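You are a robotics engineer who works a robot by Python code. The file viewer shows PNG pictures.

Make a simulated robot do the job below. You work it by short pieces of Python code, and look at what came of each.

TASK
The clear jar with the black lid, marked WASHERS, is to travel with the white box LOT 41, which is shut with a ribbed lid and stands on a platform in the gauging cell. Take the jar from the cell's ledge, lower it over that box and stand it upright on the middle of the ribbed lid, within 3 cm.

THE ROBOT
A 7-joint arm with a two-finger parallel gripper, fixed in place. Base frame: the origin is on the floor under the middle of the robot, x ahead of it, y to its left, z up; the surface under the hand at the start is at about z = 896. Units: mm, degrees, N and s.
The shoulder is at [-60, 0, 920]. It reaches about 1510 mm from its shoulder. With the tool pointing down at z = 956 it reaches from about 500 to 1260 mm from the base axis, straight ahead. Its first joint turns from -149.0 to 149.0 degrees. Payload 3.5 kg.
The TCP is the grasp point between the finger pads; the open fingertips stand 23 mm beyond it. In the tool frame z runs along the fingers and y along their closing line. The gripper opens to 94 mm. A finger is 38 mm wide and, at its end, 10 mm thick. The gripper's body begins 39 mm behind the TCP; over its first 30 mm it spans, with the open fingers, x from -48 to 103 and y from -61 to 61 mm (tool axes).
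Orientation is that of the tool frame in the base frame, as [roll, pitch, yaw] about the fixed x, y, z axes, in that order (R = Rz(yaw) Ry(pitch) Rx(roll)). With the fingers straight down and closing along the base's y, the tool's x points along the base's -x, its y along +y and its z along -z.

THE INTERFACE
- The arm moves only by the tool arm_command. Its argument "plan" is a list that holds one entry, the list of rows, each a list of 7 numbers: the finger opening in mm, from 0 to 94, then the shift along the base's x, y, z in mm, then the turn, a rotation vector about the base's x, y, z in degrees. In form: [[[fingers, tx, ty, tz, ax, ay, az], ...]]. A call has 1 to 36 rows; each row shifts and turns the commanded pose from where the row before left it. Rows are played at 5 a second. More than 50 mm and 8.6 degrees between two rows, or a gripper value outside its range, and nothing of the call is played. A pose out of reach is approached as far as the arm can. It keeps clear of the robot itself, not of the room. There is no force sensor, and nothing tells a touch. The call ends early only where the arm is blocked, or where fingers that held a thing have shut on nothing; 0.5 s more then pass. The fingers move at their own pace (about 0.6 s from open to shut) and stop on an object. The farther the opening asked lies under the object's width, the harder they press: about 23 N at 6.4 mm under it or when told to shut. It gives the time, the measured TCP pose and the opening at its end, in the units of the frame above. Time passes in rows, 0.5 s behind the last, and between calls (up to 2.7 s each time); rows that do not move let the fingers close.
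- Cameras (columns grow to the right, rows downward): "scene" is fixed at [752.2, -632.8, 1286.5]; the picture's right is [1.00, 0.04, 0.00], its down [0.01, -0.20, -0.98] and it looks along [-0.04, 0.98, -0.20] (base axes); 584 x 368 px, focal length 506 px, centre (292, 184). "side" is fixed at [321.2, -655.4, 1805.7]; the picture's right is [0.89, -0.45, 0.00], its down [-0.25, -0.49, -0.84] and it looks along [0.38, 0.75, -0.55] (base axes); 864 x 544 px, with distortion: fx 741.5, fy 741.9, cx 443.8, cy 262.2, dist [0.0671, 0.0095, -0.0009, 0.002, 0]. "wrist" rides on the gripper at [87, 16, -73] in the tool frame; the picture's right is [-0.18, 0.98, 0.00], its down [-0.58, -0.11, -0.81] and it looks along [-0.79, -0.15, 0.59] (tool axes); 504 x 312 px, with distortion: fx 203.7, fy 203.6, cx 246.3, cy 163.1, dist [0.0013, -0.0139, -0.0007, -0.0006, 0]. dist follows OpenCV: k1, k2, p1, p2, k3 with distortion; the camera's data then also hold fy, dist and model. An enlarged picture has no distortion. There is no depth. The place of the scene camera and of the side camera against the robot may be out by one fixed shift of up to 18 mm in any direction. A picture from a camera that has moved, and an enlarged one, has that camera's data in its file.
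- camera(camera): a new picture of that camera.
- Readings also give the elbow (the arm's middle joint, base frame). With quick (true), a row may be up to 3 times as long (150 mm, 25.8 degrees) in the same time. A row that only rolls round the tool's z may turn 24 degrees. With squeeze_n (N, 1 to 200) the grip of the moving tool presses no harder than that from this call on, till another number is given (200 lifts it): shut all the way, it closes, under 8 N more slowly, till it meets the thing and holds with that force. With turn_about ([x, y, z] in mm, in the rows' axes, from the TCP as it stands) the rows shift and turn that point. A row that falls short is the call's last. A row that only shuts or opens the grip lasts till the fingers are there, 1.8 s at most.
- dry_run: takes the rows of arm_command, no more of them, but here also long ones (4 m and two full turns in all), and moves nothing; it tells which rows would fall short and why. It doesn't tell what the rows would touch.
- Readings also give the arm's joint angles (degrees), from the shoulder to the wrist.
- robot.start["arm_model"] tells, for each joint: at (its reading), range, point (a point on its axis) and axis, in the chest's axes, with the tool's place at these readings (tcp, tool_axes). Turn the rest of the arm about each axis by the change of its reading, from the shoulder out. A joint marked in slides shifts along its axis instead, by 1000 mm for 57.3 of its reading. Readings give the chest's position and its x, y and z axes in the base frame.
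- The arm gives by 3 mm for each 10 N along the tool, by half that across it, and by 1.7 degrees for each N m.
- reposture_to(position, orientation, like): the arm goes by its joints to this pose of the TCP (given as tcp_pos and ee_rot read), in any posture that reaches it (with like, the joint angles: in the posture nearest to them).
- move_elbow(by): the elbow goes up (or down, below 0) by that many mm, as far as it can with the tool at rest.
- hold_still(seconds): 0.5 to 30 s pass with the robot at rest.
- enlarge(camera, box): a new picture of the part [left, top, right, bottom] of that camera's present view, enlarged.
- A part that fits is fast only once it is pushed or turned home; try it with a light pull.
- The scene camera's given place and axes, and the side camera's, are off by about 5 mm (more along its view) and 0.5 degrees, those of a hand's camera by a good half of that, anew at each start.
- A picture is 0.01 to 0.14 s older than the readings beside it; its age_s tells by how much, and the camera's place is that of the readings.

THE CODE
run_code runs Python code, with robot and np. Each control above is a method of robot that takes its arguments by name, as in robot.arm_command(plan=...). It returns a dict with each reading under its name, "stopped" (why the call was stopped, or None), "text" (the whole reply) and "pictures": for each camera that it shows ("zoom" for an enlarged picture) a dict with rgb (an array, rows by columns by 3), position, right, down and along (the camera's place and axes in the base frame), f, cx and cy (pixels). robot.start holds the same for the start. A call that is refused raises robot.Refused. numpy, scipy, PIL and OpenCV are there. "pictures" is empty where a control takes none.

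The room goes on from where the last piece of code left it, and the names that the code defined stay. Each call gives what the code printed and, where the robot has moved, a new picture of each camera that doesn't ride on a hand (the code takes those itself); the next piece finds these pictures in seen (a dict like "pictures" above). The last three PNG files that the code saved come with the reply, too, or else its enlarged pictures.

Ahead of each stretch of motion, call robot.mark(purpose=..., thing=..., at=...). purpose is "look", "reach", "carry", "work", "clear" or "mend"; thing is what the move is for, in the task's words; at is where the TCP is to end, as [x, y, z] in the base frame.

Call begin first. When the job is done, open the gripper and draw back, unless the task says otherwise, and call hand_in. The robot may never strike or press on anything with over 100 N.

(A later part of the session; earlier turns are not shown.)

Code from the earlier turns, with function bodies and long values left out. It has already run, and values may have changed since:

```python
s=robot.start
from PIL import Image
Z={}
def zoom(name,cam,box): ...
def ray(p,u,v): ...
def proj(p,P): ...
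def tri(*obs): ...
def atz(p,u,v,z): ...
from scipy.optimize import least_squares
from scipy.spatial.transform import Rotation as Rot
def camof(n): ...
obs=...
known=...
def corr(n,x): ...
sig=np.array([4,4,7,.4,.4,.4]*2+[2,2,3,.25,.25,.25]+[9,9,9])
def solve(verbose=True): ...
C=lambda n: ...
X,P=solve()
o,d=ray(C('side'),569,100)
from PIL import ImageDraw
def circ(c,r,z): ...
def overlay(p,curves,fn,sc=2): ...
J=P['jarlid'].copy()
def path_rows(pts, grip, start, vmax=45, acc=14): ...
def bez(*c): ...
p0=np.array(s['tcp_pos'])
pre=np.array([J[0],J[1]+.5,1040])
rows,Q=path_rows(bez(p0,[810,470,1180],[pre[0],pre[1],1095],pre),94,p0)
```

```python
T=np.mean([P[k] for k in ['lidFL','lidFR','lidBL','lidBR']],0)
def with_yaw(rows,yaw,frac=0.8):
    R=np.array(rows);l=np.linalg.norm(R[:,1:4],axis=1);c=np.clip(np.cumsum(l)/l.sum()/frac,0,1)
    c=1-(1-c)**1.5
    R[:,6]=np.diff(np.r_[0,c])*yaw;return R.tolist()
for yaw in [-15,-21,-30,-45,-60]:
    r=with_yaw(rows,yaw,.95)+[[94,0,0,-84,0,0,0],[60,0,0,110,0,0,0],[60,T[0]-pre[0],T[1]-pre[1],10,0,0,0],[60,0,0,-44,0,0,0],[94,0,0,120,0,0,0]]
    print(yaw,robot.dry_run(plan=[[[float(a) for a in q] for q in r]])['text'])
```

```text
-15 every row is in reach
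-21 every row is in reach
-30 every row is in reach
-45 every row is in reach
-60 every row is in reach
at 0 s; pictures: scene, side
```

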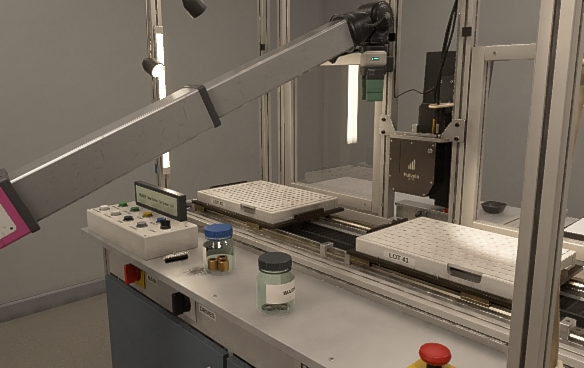

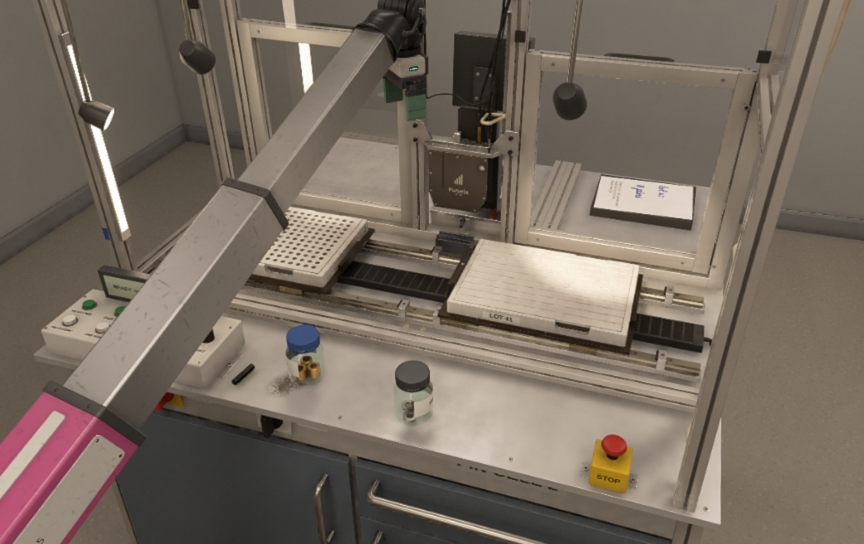

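```python
r=with_yaw(rows,-45,.95)
print(np.array(r)[:,6])
d=robot.dry_run(plan=[r])['text'];print(d)
if 'every row' in d:
    robot.mark(purpose='reach',thing='clear jar with the black lid, marked WASHERS',at=[float(pre[0]),float(pre[1]),956.])
    a=robot.arm_command(plan=[r]);print(a['text'])
    Z['w1']=robot.camera(camera='wrist')['pictures']['wrist']
    overlay(C('w1'),[circ(J,28.2,986.8),circ(J,33,950),circ(J,33,898)],'o1.png')
    zoom('p_sc','scene',[215,190,335,325]);zoom('p_si','side',[340,290,490,436])
```

```text
[-1.03 -2.7  -4.26 -5.04 -4.79 -4.53 -4.24 -3.94 -3.61 -3.25 -2.84 -2.36
 -1.75 -0.68 -0.   -0.  ]
every row is in reach
time: 4.4
tcp_pos: [689.4, 173.8, 1040.8]
ee_rot: [179.8, 0.0, 135.1]
opening: 94.1
joint angles: [-13.0, 110.9, 8.1, 8.1, 0.1, -110.8, 57.9]
elbow: [597.3, 151.1, 1179.4]
joints allow a turn about the tool's z of: [110.0, -40.0]
chest position: [-59.3, 0.6, 919.1]
chest axes: [[1.0, 0.0, 0.0002], [0.0, 1.0, -0.0005], [-0.0002, 0.0005, 1.0]]
p_sc (368, 584, 3) {'position': array([ 752.2, -632.8, 1286.5]), 'right': array([1.  , 0.04, 0.  ]), 'down': array([ 0.01, -0.2 , -0.98]), 'along': array([-0.04,  0.98, -0.2 ]), 'f': 1378.1, 'cx': 338.3, 'cy': -16.4, 'age_s': 0.083}
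p_si (544, 864, 3) {'position': array([ 321.2, -655.4, 1805.7]), 'right': array([ 0.89, -0.45,  0.  ]), 'down': array([-0.25, -0.49, -0.84]), 'along': array([ 0.38,  0.75, -0.55]), 'f': 2773.1, 'cx': 539.7, 'cy': -103.9, 'age_s': 0.076}
at 4 s; pictures: scene, side, o1.png, p_sc.png, p_si.png
```

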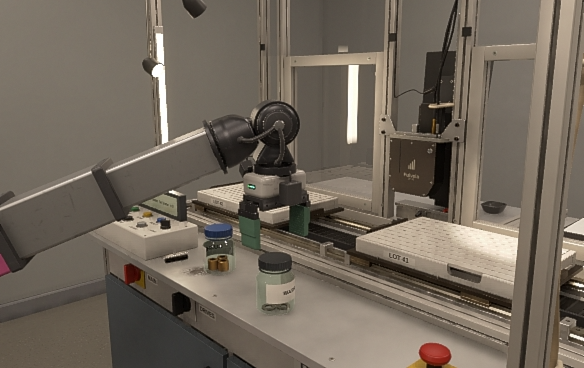

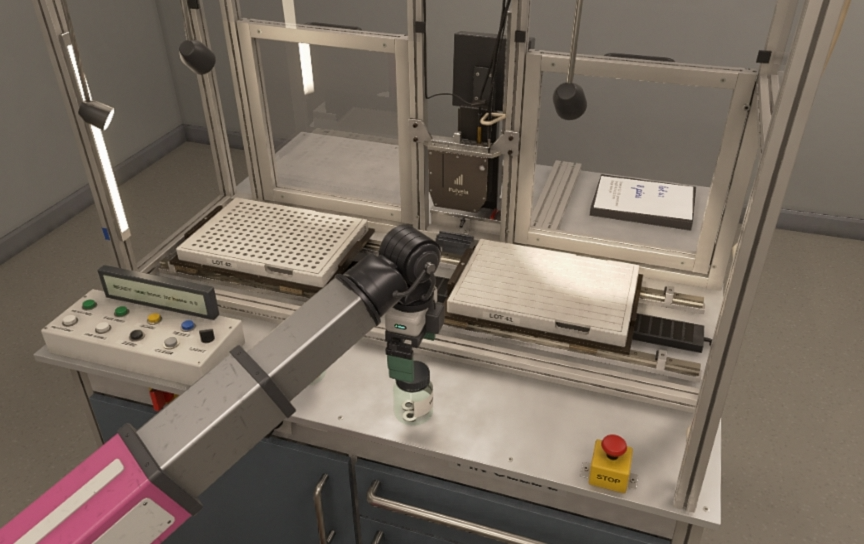

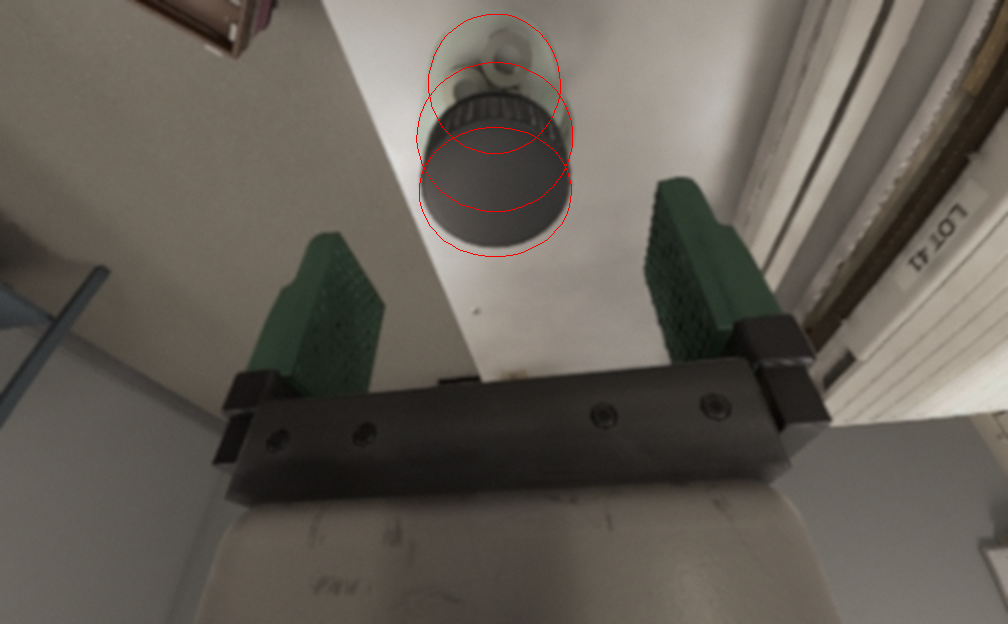

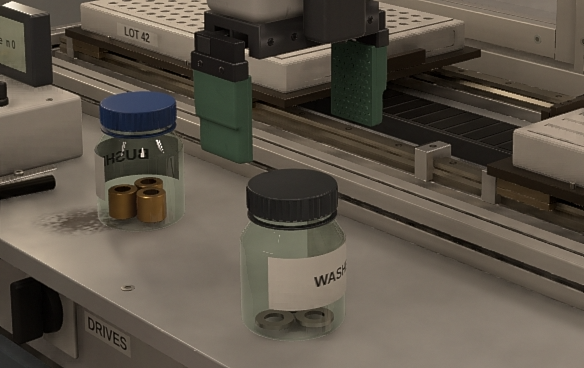

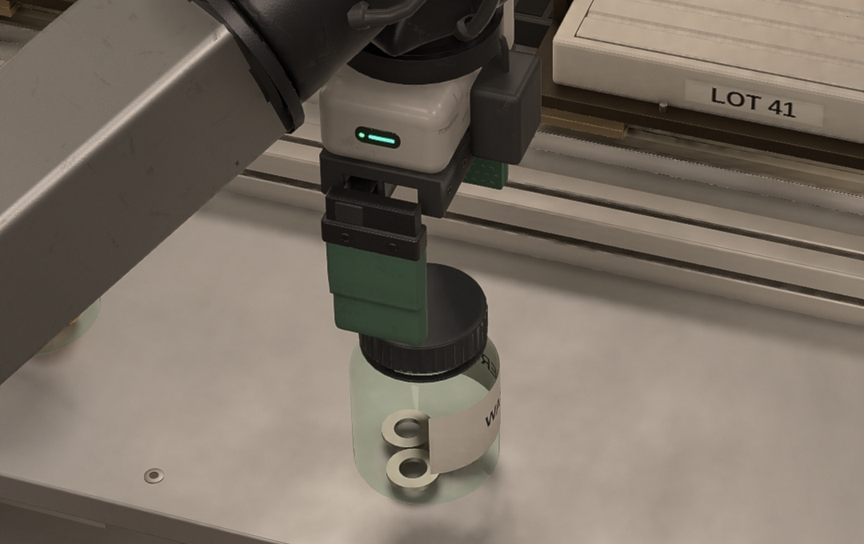

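```python
def toolpt(a,q):
    return np.array(a['tcp_pos'])+Rot.from_euler('xyz',a['ee_rot'],degrees=True).apply(q)
obs['jarlid']=obs['jarlid'][:2]+[('w1',248.2,93.6)]
obs['ledgescrew']=[('jar_sc',22.5,240.5),('p_si',154,475.5),('w1',238.3,155.7)]
print('centre of predicted lid in w1',proj(C('w1'),J))
new=[(toolpt(a,[0,-57,23]),[('p_sc',219,156),('p_si',380,336)]),(toolpt(a,[0,47,23]),[('p_sc',351,121)])]
for Q_,oo in new: print(Q_,[proj(C(n),Q_) for n,u,v in oo])
def fingers(a):
    cs=[]
    for sgn in (1,-1):
        h=a['opening']/2
        cs.append([toolpt(a,q) for q in [[-19,sgn*h,23],[19,sgn*h,23],[19,sgn*(h+10),23],[-19,sgn*(h+10),23],[-19,sgn*h,23]]])
    return cs
zoom('w1z','wrist',[170,0,330,170])
known=known[:3]+new
X,P=solve();J=P['jarlid'].copy();T=np.mean([P[k] for k in ['lidFL','lidFR','lidBL','lidBR']],0);print(J,T)
overlay(C('w1'),[circ(J,28.2,J[2]),circ(J,33,J[2]-37),circ(J,33,J[2]-89)]+fingers(a),'o1.png')
overlay(C('p_sc'),[circ(J,28.2,J[2])]+fingers(a),'o2.png')
overlay(C('w1z'),[circ(J,28.2,J[2])],'o3.png')
```

```text
centre of predicted lid in w1 [247.62 100.86]
[ 649.22  133.48 1017.6 ] [array([218.39, 156.68]), array([376.1 , 338.38])]
[ 722.63  207.15 1017.96] [array([349.11, 120.03])]
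w1z (313, 504, 3) {'position': array([ 637.8,  247.8, 1113.2]), 'right': array([0.82, 0.57, 0.  ]), 'down': array([ 0.33, -0.49,  0.81]), 'along': array([ 0.46, -0.66, -0.59]), 'f': 371.8, 'cx': 244.8, 'cy': 299.8, 'age_s': 0.041}
cost 4455.803693323502 [-18.58 -32.23  35.49  -0.11  -0.24  -1.27  32.11  33.09  34.13   1.77
  -1.84  -3.09 -51.81   9.3  -36.44  -1.4    1.73  -1.08  26.83 -26.7
 -23.33]
lidFL [845.16 285.51 998.09] [0.94 1.64 0.99] [array([-0.1,  0. ]), array([-7.5,  0.7]), array([-2. ,  9.2])]
lidBR [1213.82  263.58  998.5 ] [2.15 2.52 1.33] [array([ 2.7, -6.7]), array([-2.4,  5. ])]
lidFR [1062.79   89.34 1005.18] [1.68 1.98 1.31] [array([2.9, 1.6]), array([  4.6, -12.3])]
lidBL [ 991.21  453.02 1000.1 ] [1.13 1.7  1.13] [array([ 2., -2.]), array([-0.8, -5.2])]
dome [ 910.66  382.02 1002.04] [0.95 1.58 0.97] [array([-1.4, -2. ]), array([1.5, 1.5]), array([ 1.5, -0.5])]
stopscrew [916.15 516.09 958.73] [1.08 1.64 1.25] [array([-0.6,  0.3]), array([-0.,  1.])]
railscrew [931.69 501.24 951.62] [1.12 1.68 1.28] [array([ 0.2, -0.1]), array([ 0. , -0.5])]
scr1 [ 873.58  340.43 1001.9 ] [0.92 1.56 0.94] [array([-2.8,  1. ]), array([0. , 4.5]), array([-1.5,  0.7])]
scr2 [ 879.68  347.39 1001.76] [0.92 1.55 0.94] [array([-1.8,  0.8]), array([0.2, 4.1]), array([-2.2,  0.7])]
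jarlid [ 701.52  121.25 1007.89] [0.99 1.68 1.18] [array([ 8.6, 16.8]), array([-15.9,  -0.7]), array([23.1, 54.4])]
ledgescrew [604.75 103.11 961.62] [1.07 1.71 1.26] [array([ -7.1, -18.3]), array([47.6,  5.7]), array([-54.8, -70.9])]
[array([ 7. , 12.2]), array([  8.3, -33. ])]
[array([ 8. , 16.5]), array([ -7.2, -33.8])]
[array([ 13.4, -27.4])]
[array([-9.7, 11.1]), array([-99.8, -37.7])]
[array([-8.4, 10.6])]
[ 701.52  121.25 1007.89] [1028.25  272.86 1000.47]
at 4 s; pictures: o1.png, o2.png, o3.png
```

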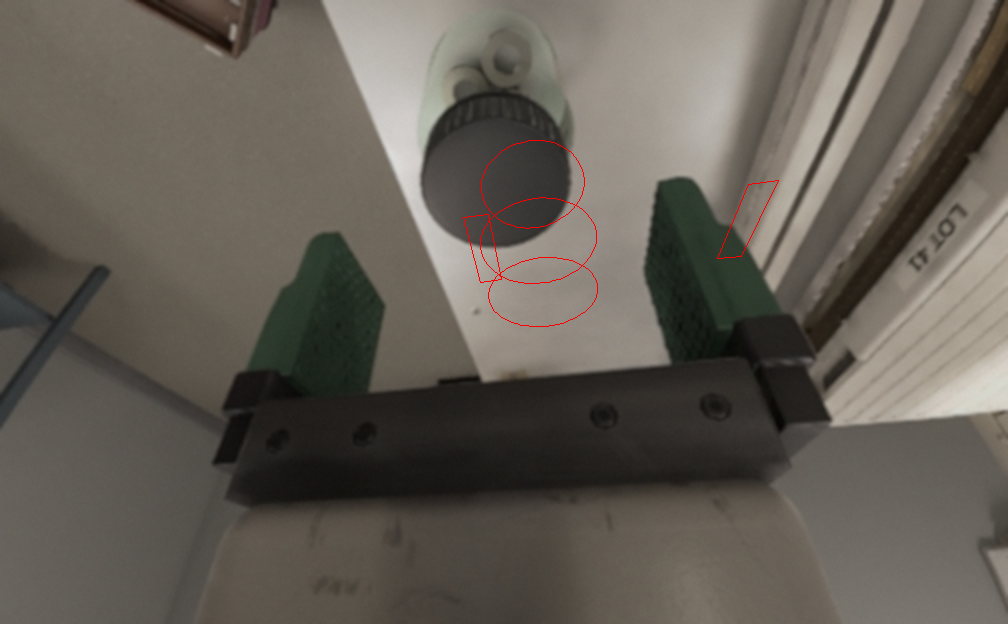

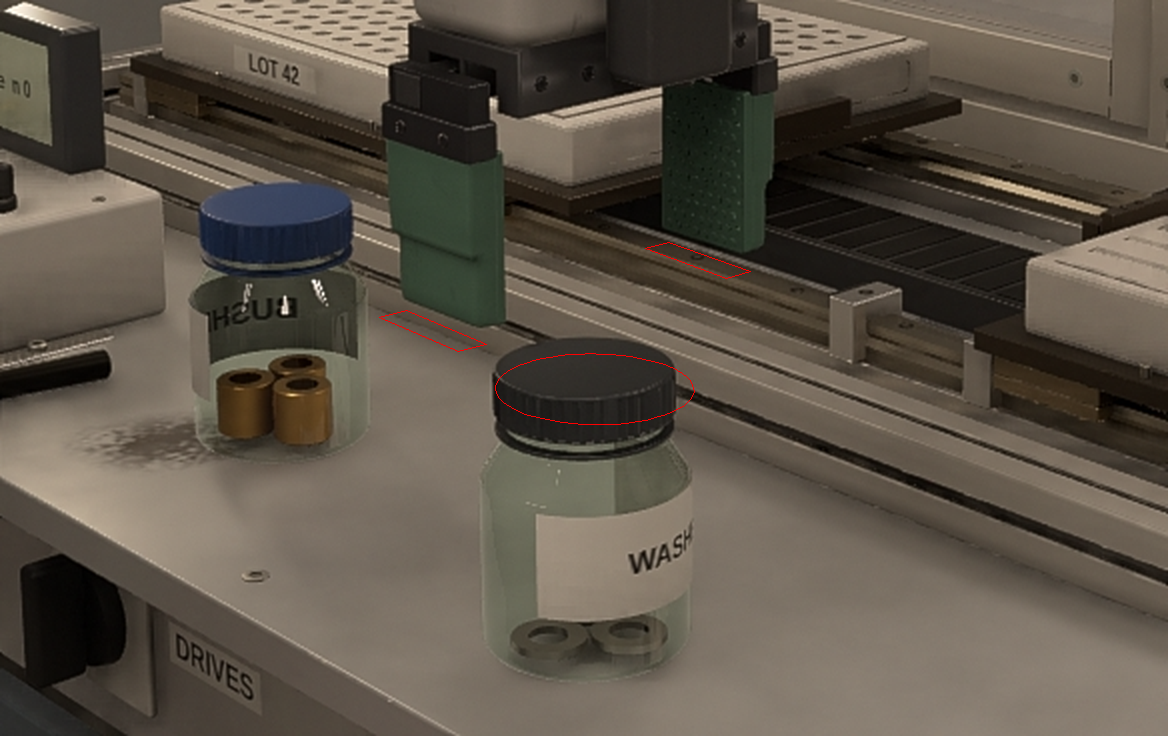

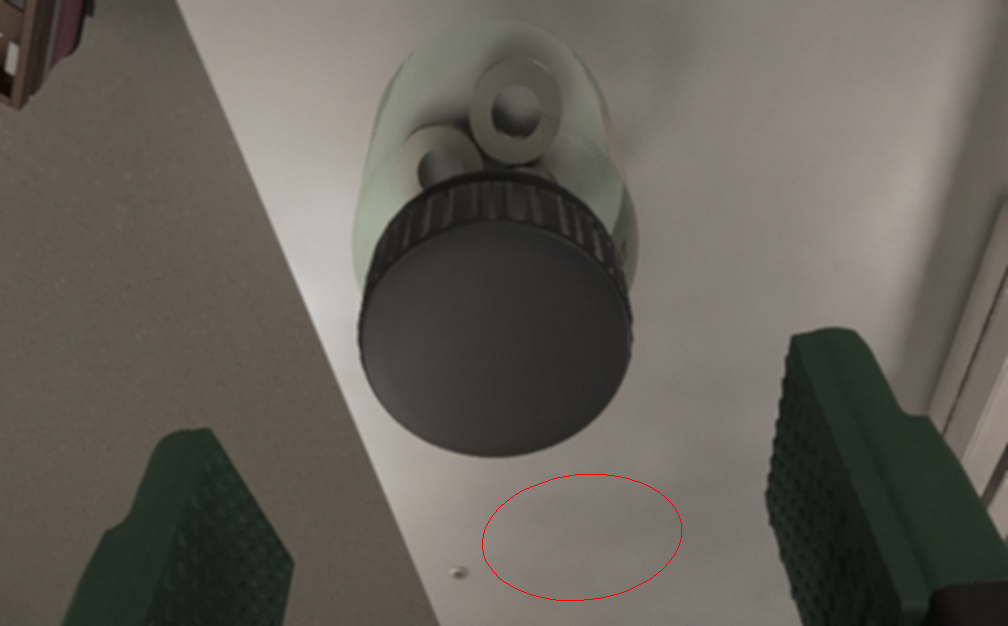

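```python
obs['jarlid']=obs['jarlid'][:2]+[('w1',248.2,96.1)]
obs['ledgescrew']=[('jar_sc',22.5,240.5),('p_si',154,475.5)]
obs['ledgescrew2']=[('scene',331.7,358.7),('side',510.8,459.2),('w1z',229.3,286.3)]
X,P=solve();J=P['jarlid'].copy();T=np.mean([P[k] for k in ['lidFL','lidFR','lidBL','lidBR']],0);print(J,T)
overlay(C('w1'),[circ(J,28.2,J[2]),circ(J,33,J[2]-37),circ(J,33,J[2]-89)]+fingers(a),'o1.png')
overlay(C('p_sc'),[circ(J,28.2,J[2])]+fingers(a),'o2.png')
overlay(C('w1z'),[circ(J,28.2,J[2])],'o3.png')
```

```text
cost 7.318169390565209 [ 1.9   0.79 -0.19  0.26 -0.13  0.07 -1.95  0.87  1.53 -0.2   0.27  0.1
  0.25 -1.43 -6.14  0.34 -0.12  0.13  0.74  3.47 -8.94]
lidFL [846.95 337.75 971.09] [0.94 1.58 1.01] [array([ 0.4, -0.6]), array([-0.2,  0.2]), array([-0.1,  0. ])]
lidBR [1221.8   276.87  971.57] [2.16 2.33 1.35] [array([0. , 0.5]), array([-0.1, -0.2])]
lidFR [1065.5   119.48  971.33] [1.66 1.9  1.32] [array([-0.1,  0. ]), array([-0. ,  0.2])]
lidBL [1003.12  495.07  971.49] [1.16 1.63 1.18] [array([-0.2,  0.3]), array([0.2, 0.4])]
dome [916.41 429.36 976.68] [0.97 1.52 1.02] [array([ 0.1, -0.7]), array([0.3, 0.4]), array([ 0.3, -0.7])]
stopscrew [925.68 561.61 933.11] [1.12 1.57 1.36] [array([ 0., -0.]), array([ 0., -0.])]
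railscrew [941.05 545.93 924.56] [1.17 1.6  1.39] [array([ 0.3, -0.1]), array([ 0. , -0.5])]
scr1 [877.57 390.79 976.32] [0.92 1.5  0.98] [array([ 0.1, -0.3]), array([-0.1, -0.3]), array([0.2, 0.2])]
scr2 [883.98 397.3  976.2 ] [0.93 1.49 0.98] [array([ 0.4, -0.5]), array([-0.,  0.]), array([-0.6,  0.5])]
jarlid [688.18 177.35 985.35] [0.95 1.49 1.13] [array([0.4, 0.4]), array([-0.4, -0.2]), array([-0.3,  0.6])]
ledgescrew [574.08 221.47 894.96] [1.21 2.31 1.64] [array([ 0.1, -0.1]), array([-0.1,  0.1])]
ledgescrew2 [779.5   16.77 894.77] [1.71 2.12 1.86] [array([-0.1,  0.4]), array([-0.7,  0.2]), array([0.4, 0.4])]
[array([-1.7, -0.8]), array([-0.9,  1.1])]
[array([-0.5,  0.2]), array([-1.2,  0.7])]
[array([ 0.7, -0. ])]
[array([ 0.3, -0.1]), array([0. , 2.7])]
[array([-1.1, -1.6])]
[688.18 177.35 985.35] [1034.34  307.29  971.37]
at 4 s; pictures: o1.png, o2.png, o3.png
```

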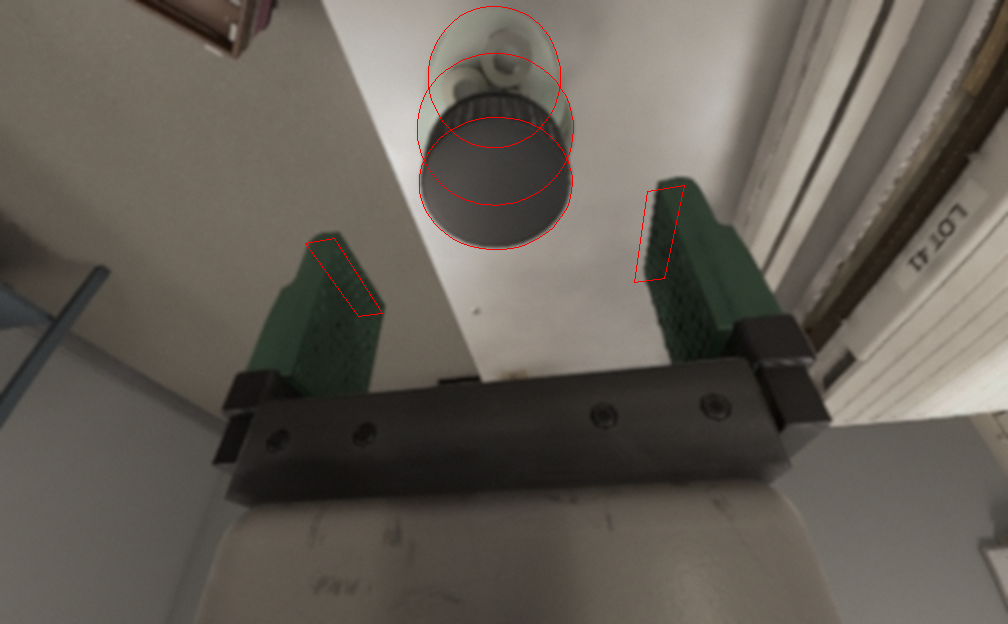

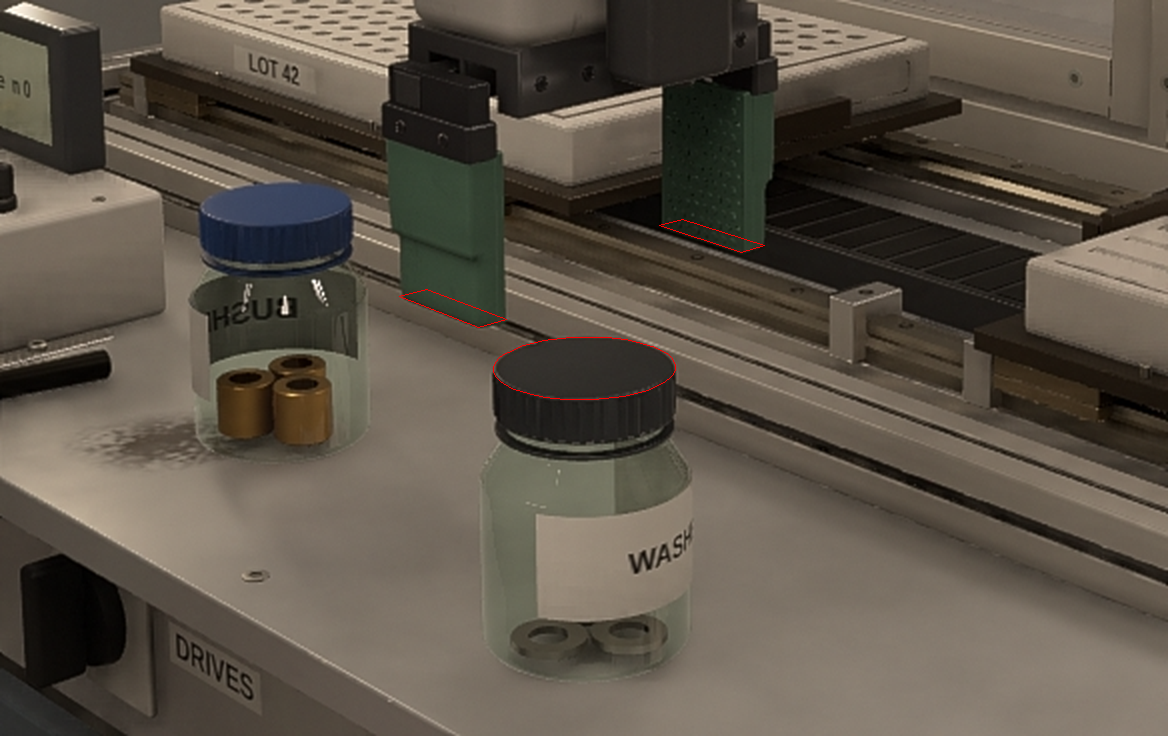

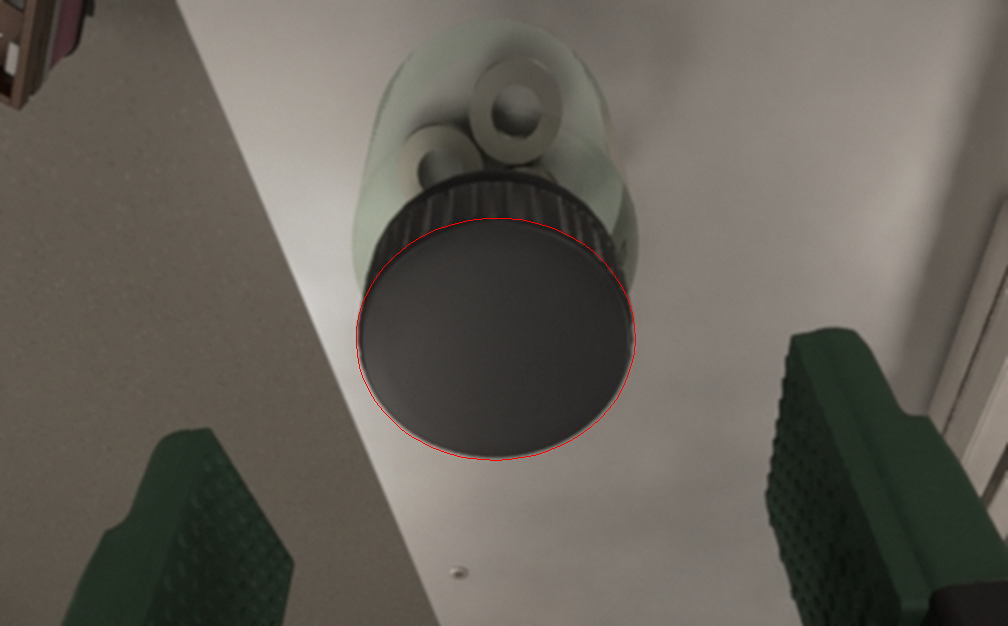

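```python
cur=np.array(a['tcp_pos']);G=np.array([688.3,176.6,953.5])
r,Q=path_rows(bez(cur,[G[0],G[1],1020],[G[0],G[1],990],G),94,cur,vmax=26,acc=10)
r+=[[94,0,0,0,0,0,0],[0,0,0,0,0,0,0]]
print(np.array(r))
robot.mark(purpose='reach',thing='clear jar with the black lid, marked WASHERS',at=G.tolist())
g=robot.arm_command(plan=[r]);print(g['text'])
Z['w2']=robot.camera(camera='wrist')['pictures']['wrist']
overlay(C('w2'),[circ(J,28,J[2])],'o1.png')
zoom('g_sc','scene',[232,240,322,325]);zoom('g_si','side',[368,350,460,436])
```

```text
[[ 94.    -0.26   0.66  -5.59   0.     0.     0.  ]
 [ 94.    -0.45   1.15 -14.99   0.     0.     0.  ]
 [ 94.    -0.31   0.78 -24.42   0.     0.     0.  ]
 [ 94.    -0.08   0.19 -23.5    0.     0.     0.  ]
 [ 94.    -0.01   0.02 -14.1    0.     0.     0.  ]
 [ 94.    -0.     0.    -4.7    0.     0.     0.  ]
 [ 94.     0.     0.     0.     0.     0.     0.  ]
 [  0.     0.     0.     0.     0.     0.     0.  ]]
time: 7.0
tcp_pos: [688.0, 175.5, 953.1]
ee_rot: [179.9, 0.0, 135.1]
opening: 65.3
joint angles: [-13.2, 105.1, 7.3, 7.3, 0.1, -105.0, 58.0]
elbow: [594.2, 154.8, 1101.3]
joints allow a turn about the tool's z of: [110.0, -230.0]
chest position: [-59.3, 0.7, 919.1]
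chest axes: [[1.0, 0.0, 0.0002], [0.0, 1.0, -0.0005], [-0.0002, 0.0005, 1.0]]
g_sc (368, 584, 3) {'position': array([ 752.2, -632.8, 1286.5]), 'right': array([1.  , 0.04, 0.  ]), 'down': array([ 0.01, -0.2 , -0.98]), 'along': array([-0.04,  0.98, -0.2 ]), 'f': 2188.7, 'cx': 356.9, 'cy': -242.4, 'age_s': 0.101}
g_si (544, 864, 3) {'position': array([ 321.2, -655.4, 1805.7]), 'right': array([ 0.89, -0.45,  0.  ]), 'down': array([-0.25, -0.49, -0.84]), 'along': array([ 0.38,  0.75, -0.55]), 'f': 4716.5, 'cx': 621.4, 'cy': -557.8, 'age_s': 0.094}
at 7 s; pictures: scene, side, o1.png, g_sc.png, g_si.png
```

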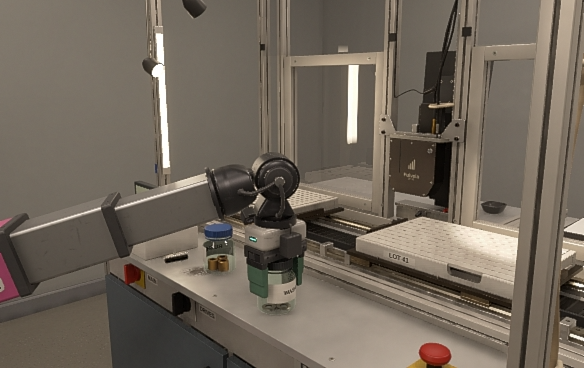

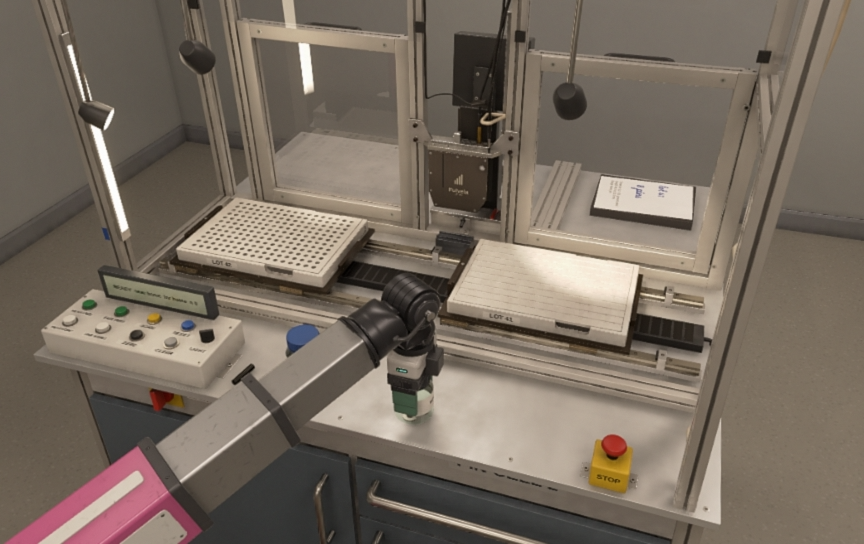

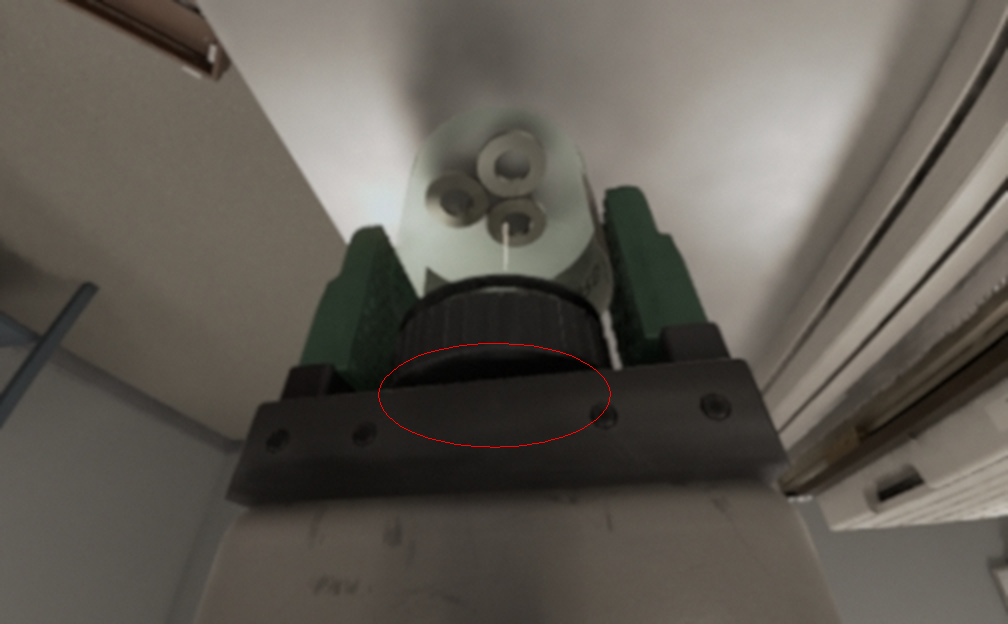

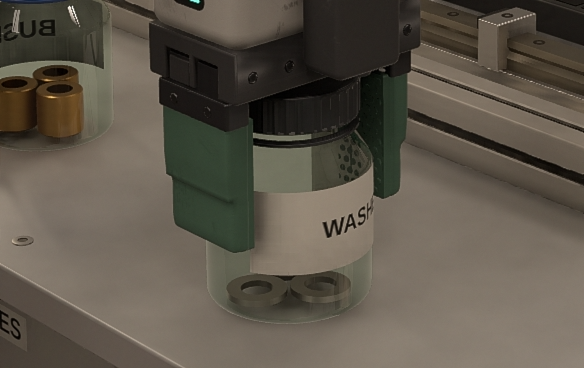

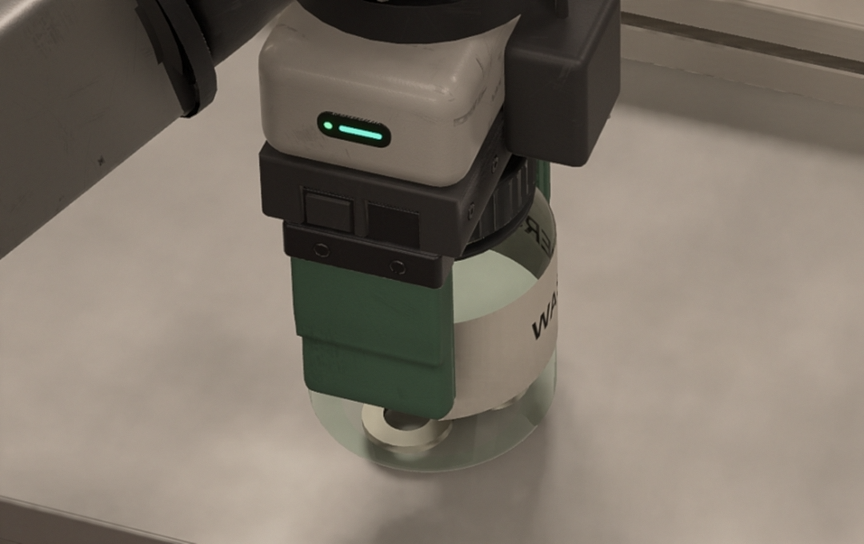

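```python
cur=np.array(g['tcp_pos']);H=np.array([T[0],T[1],1050.])
r,Q=path_rows(bez(cur,cur+[0,0,130],cur+[40,15,160],[H[0],H[1],1125],H),0,cur,vmax=38,acc=10)
print(np.c_[Q,(Q[:,0]+Q[:,1])*.7071,Q[:,2]-58.2,np.degrees(np.arctan2(Q[:,2]+172-920,np.hypot(Q[:,0]+60,Q[:,1])))])
d=robot.dry_run(plan=[r])['text'];print(d)
dep=(Q[:,0]+Q[:,1])*.7071
if 'every row' in d and (Q[dep>650,2]-58.2).min()>988:
    robot.mark(purpose='carry',thing='clear jar with the black lid, marked WASHERS',at=[float(T[0]),float(T[1]),1029.5])
    h=robot.arm_command(plan=[r]);print(h['text'])
    Z['w3']=robot.camera(camera='wrist')['pictures']['wrist']
    L=[P[k] for k in ['lidFL','lidFR','lidBR','lidBL','lidFL']]
    overlay(C('w3'),[L,circ(T,33,T[2])],'o1.png')
    Z['h_sc']=robot.enlarge(camera='scene',box=[410,175,520,260])['pictures']['zoom']
    Z['h_si']=robot.enlarge(camera='side',box=[425,200,665,350])['pictures']['zoom']
    B=toolpt(h,[0,0,58.2])
    overlay(C('h_sc'),[L,circ(T,33,T[2]),circ(B,33,B[2]+1.8)],'o2.png')
    overlay(C('h_si'),[L,circ(T,33,T[2]),circ(B,33,B[2]+1.8)],'o3.png')
```

```text
[[ 688.03  175.51  958.74  610.61  900.54   15.34]
 [ 688.48  175.68  973.79  611.05  915.59   16.37]
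 [ 691.    176.63  998.08  613.5   939.88   17.96]
 [ 700.77  180.33 1030.16  623.02  971.96   19.84]
 [ 721.63  188.24 1057.79  643.37  999.59   21.07]
 [ 750.07  199.05 1076.34  671.12 1018.14   21.49]
 [ 781.62  211.04 1087.99  701.91 1029.79   21.4 ]
 [ 814.33  223.49 1095.15  733.85 1036.95   21.04]
 [ 847.52  236.12 1099.18  766.25 1040.98   20.53]
 [ 880.89  248.83 1100.71  798.83 1042.51   19.92]
 [ 914.29  261.55 1099.96  831.43 1041.76   19.23]
 [ 947.55  274.22 1096.78  863.91 1038.58   18.47]
 [ 980.41  286.74 1090.46  896.   1032.26   17.61]
 [1009.54  297.84 1080.03  924.45 1021.83   16.65]
 [1027.6   304.72 1066.89  942.09 1008.69   15.77]
 [1033.87  307.11 1054.67  948.21  996.47   15.1 ]
 [1034.34  307.29 1050.    948.67  991.8    14.88]]
every row is in reach
time: 8.5
tcp_pos: [754.3, 199.5, 1078.4]
ee_rot: [179.9, 0.0, 135.3]
opening: 15.6
joint angles: [-13.8, 111.6, 10.4, 10.4, 0.0, -111.6, 58.6]
elbow: [664.5, 175.0, 1215.6]
joints allow a turn about the tool's z of: [110.0, -40.0]
chest position: [-59.3, 0.7, 919.1]
chest axes: [[1.0, 0.0, 0.0002], [0.0, 1.0, -0.0006], [-0.0002, 0.0006, 1.0]]
stopped in row 7: the held thing left the tool; the commanded pose is now the measured one
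at 9 s; pictures: scene, side, o1.png, o2.png, o3.png
```

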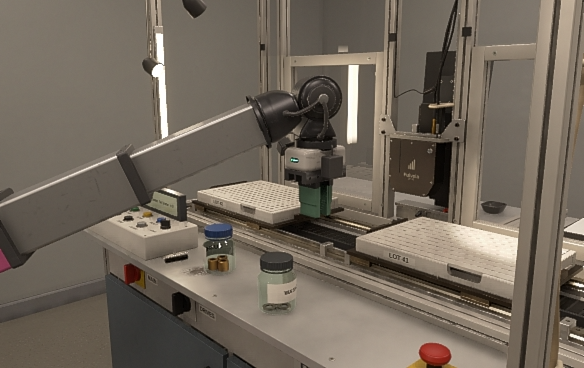

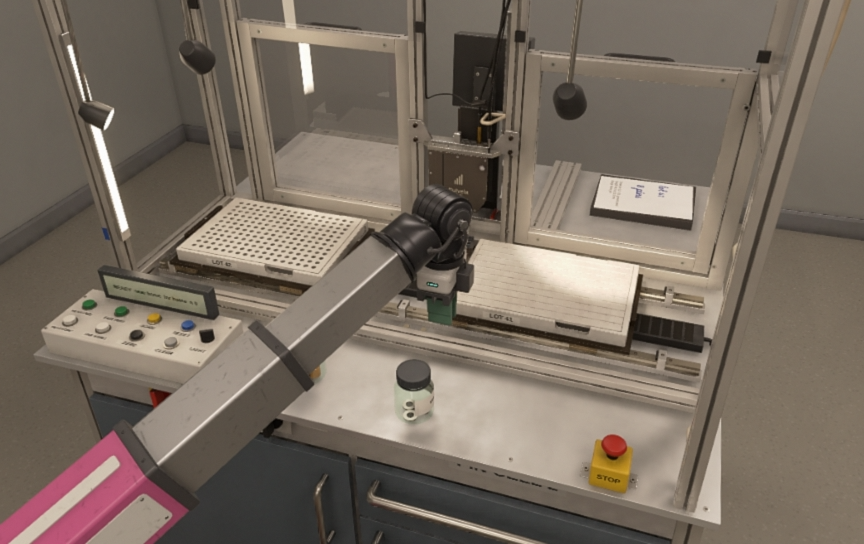

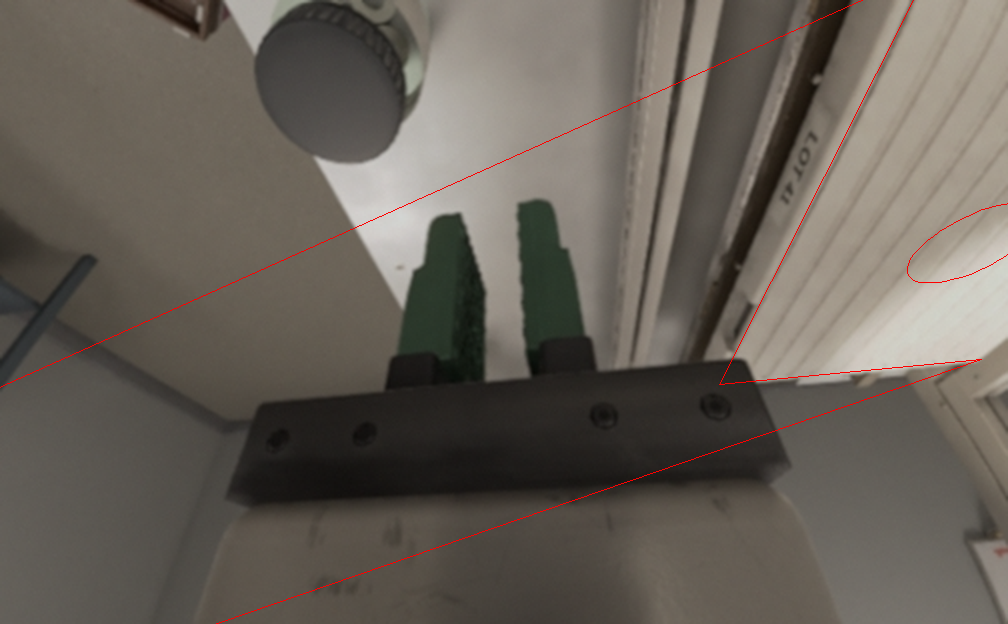

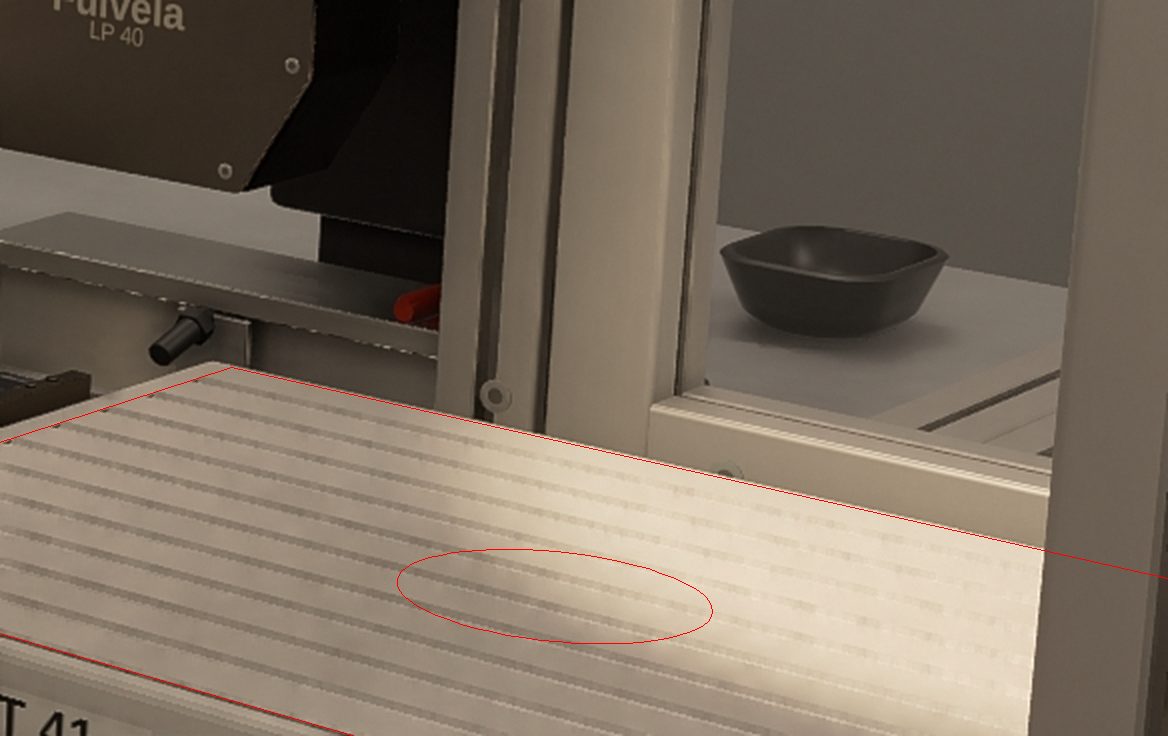

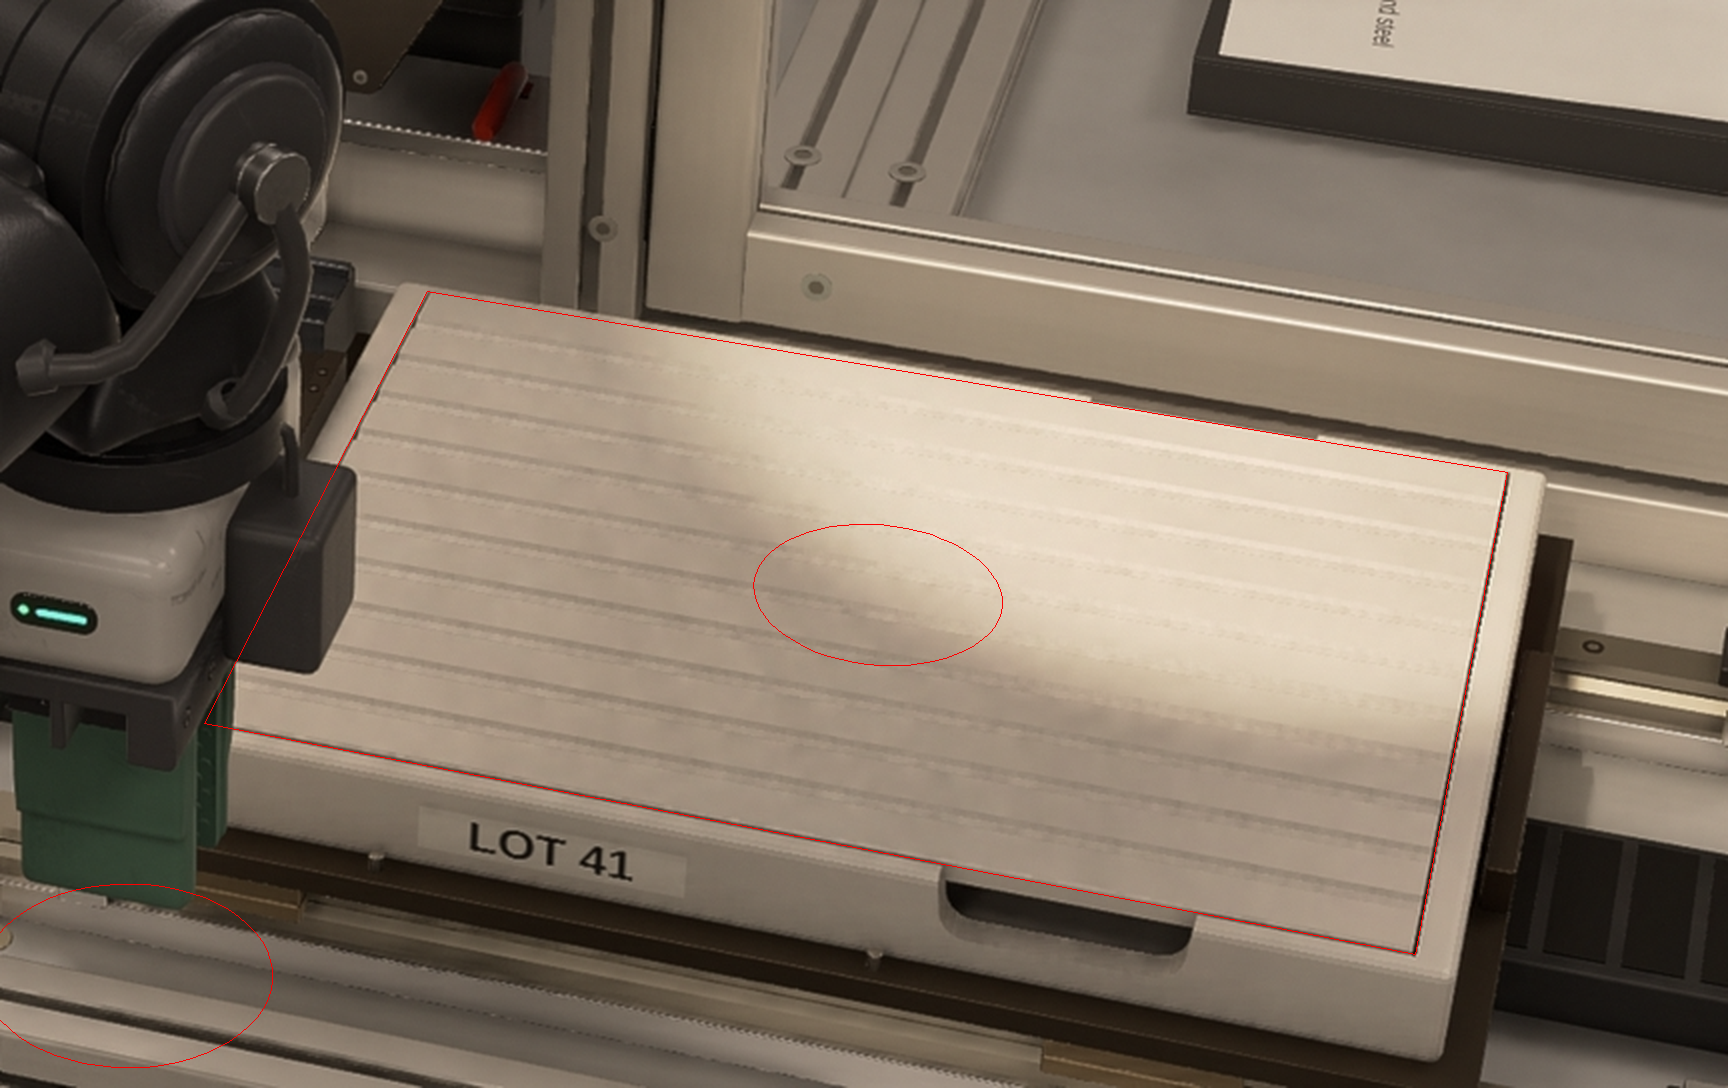

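```python
zoom('j2_sc','scene',[232,240,322,325]);zoom('j2_si','side',[368,350,460,436]);zoom('j2_w','wrist',[100,0,330,200])
print(robot.camera(camera='wrist')['text'])
```

```text
j2_sc (368, 584, 3) {'position': array([ 752.2, -632.8, 1286.5]), 'right': array([1.  , 0.04, 0.  ]), 'down': array([ 0.01, -0.2 , -0.98]), 'along': array([-0.04,  0.98, -0.2 ]), 'f': 2188.7, 'cx': 356.9, 'cy': -242.4, 'age_s': 0.105}
j2_si (544, 864, 3) {'position': array([ 321.2, -655.4, 1805.7]), 'right': array([ 0.89, -0.45,  0.  ]), 'down': array([-0.25, -0.49, -0.84]), 'along': array([ 0.38,  0.75, -0.55]), 'f': 4716.5, 'cx': 621.4, 'cy': -557.8, 'age_s': 0.098}
j2_w (313, 504, 3) {'position': array([ 704.3,  273.5, 1150.8]), 'right': array([ 0.82,  0.57, -0.  ]), 'down': array([ 0.34, -0.49,  0.81]), 'along': array([ 0.46, -0.67, -0.59]), 'f': 314.0, 'cx': 301.3, 'cy': 255.3, 'age_s': 0.029}
taken
at 9 s; pictures: j2_sc.png, j2_si.png, j2_w.png
```

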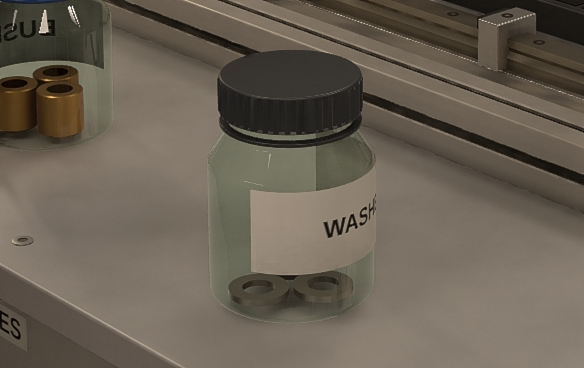

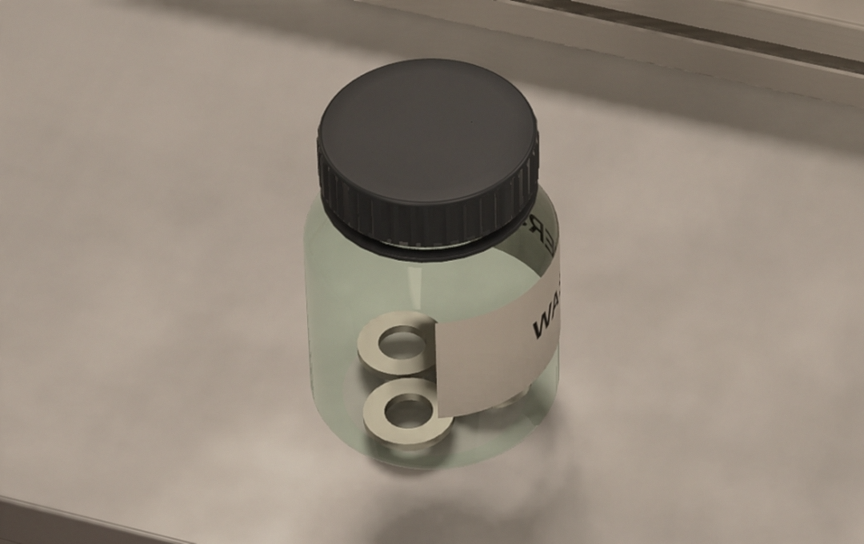

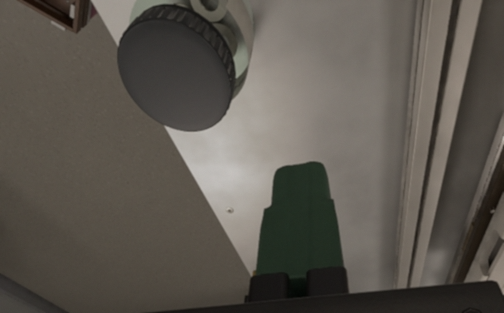

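```python
J2,e=tri((C('j2_sc'),290,73.5),(C('j2_si'),427.7,130));print(J2,e)
cur=np.array(h['tcp_pos']);G=np.array([J2[0],J2[1],951.5])
r,Q=path_rows(bez(cur,[G[0]+8,G[1]+3,1070],[G[0],G[1],1060],[G[0],G[1],1030],G),94,cur,vmax=22,acc=9)
print(Q)
r+=[[94,0,0,0,0,0,0],[30,0,0,0,0,0,0],[30,0,0,0,0,0,0]]
if np.linalg.norm(J2-J)<8:
    robot.mark(purpose='mend',thing='clear jar with the black lid, marked WASHERS',at=G.tolist())
    g=robot.arm_command(plan=[r]);print(g['text'])
    zoom('g2_sc','scene',[232,240,322,325]);Z['w4']=robot.camera(camera='wrist')['pictures']['wrist']
    if g['stopped'] is None and 61<g['opening']<68:
        robot.mark(purpose='carry',thing='clear jar with the black lid, marked WASHERS',at=[float(T[0]),float(T[1]),1028.])
        l=robot.arm_command(plan=[[[30,0,0,dz,0,0,0] for dz in (2,4,4,2)]]);print(l['text'])
        zoom('l_sc','scene',[232,240,322,325]);Z['w5']=robot.camera(camera='wrist')['pictures']['wrist']
        Image.fromarray(np.hstack([Z['w4']['rgb'][:220,130:380],Z['w5']['rgb'][:220,130:380]])).resize((1500,660),Image.LANCZOS).save('o1.png')
```

```text
[690.5 178.8 985.6] [0.0, 0.0]
[[ 749.23  197.89 1077.61]
 [ 735.77  193.6  1075.1 ]
 [ 715.76  187.17 1069.01]
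 [ 699.6   181.88 1055.69]
 [ 692.96  179.65 1035.09]
 [ 691.11  179.02 1013.27]
 [ 690.61  178.84  991.36]
 [ 690.51  178.8   969.44]
 [ 690.5   178.8   955.98]
 [ 690.5   178.8   951.5 ]]
time: 11.9
tcp_pos: [690.6, 179.4, 951.1]
ee_rot: [-179.9, 0.2, 135.2]
opening: 65.4
joint angles: [-13.4, 104.8, 7.4, 7.4, -0.2, -104.8, 58.2]
elbow: [595.3, 156.6, 1097.7]
joints allow a turn about the tool's z of: [110.0, -230.0]
chest position: [-59.3, 0.7, 919.1]
chest axes: [[1.0, 0.0, 0.0002], [0.0, 1.0, -0.0005], [-0.0002, 0.0005, 1.0]]
g2_sc (368, 584, 3) {'position': array([ 752.2, -632.8, 1286.5]), 'right': array([1.  , 0.04, 0.  ]), 'down': array([ 0.01, -0.2 , -0.98]), 'along': array([-0.04,  0.98, -0.2 ]), 'f': 2188.7, 'cx': 356.9, 'cy': -242.4, 'age_s': 0.074}
time: 13.0
tcp_pos: [689.6, 179.2, 963.5]
ee_rot: [-179.9, 0.2, 135.2]
opening: 65.4
joint angles: [-13.5, 105.7, 7.5, 7.5, -0.2, -105.6, 58.2]
elbow: [595.9, 155.6, 1109.6]
joints allow a turn about the tool's z of: [110.0, -230.0]
chest position: [-59.3, 0.7, 919.1]
chest axes: [[1.0, 0.0, 0.0002], [0.0, 1.0, -0.0005], [-0.0002, 0.0005, 1.0]]
l_sc (368, 584, 3) {'position': array([ 752.2, -632.8, 1286.5]), 'right': array([1.  , 0.04, 0.  ]), 'down': array([ 0.01, -0.2 , -0.98]), 'along': array([-0.04,  0.98, -0.2 ]), 'f': 2188.7, 'cx': 356.9, 'cy': -242.4, 'age_s': 0.098}
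at 13 s; pictures: scene, side, g2_sc.png, l_sc.png, o1.png
```

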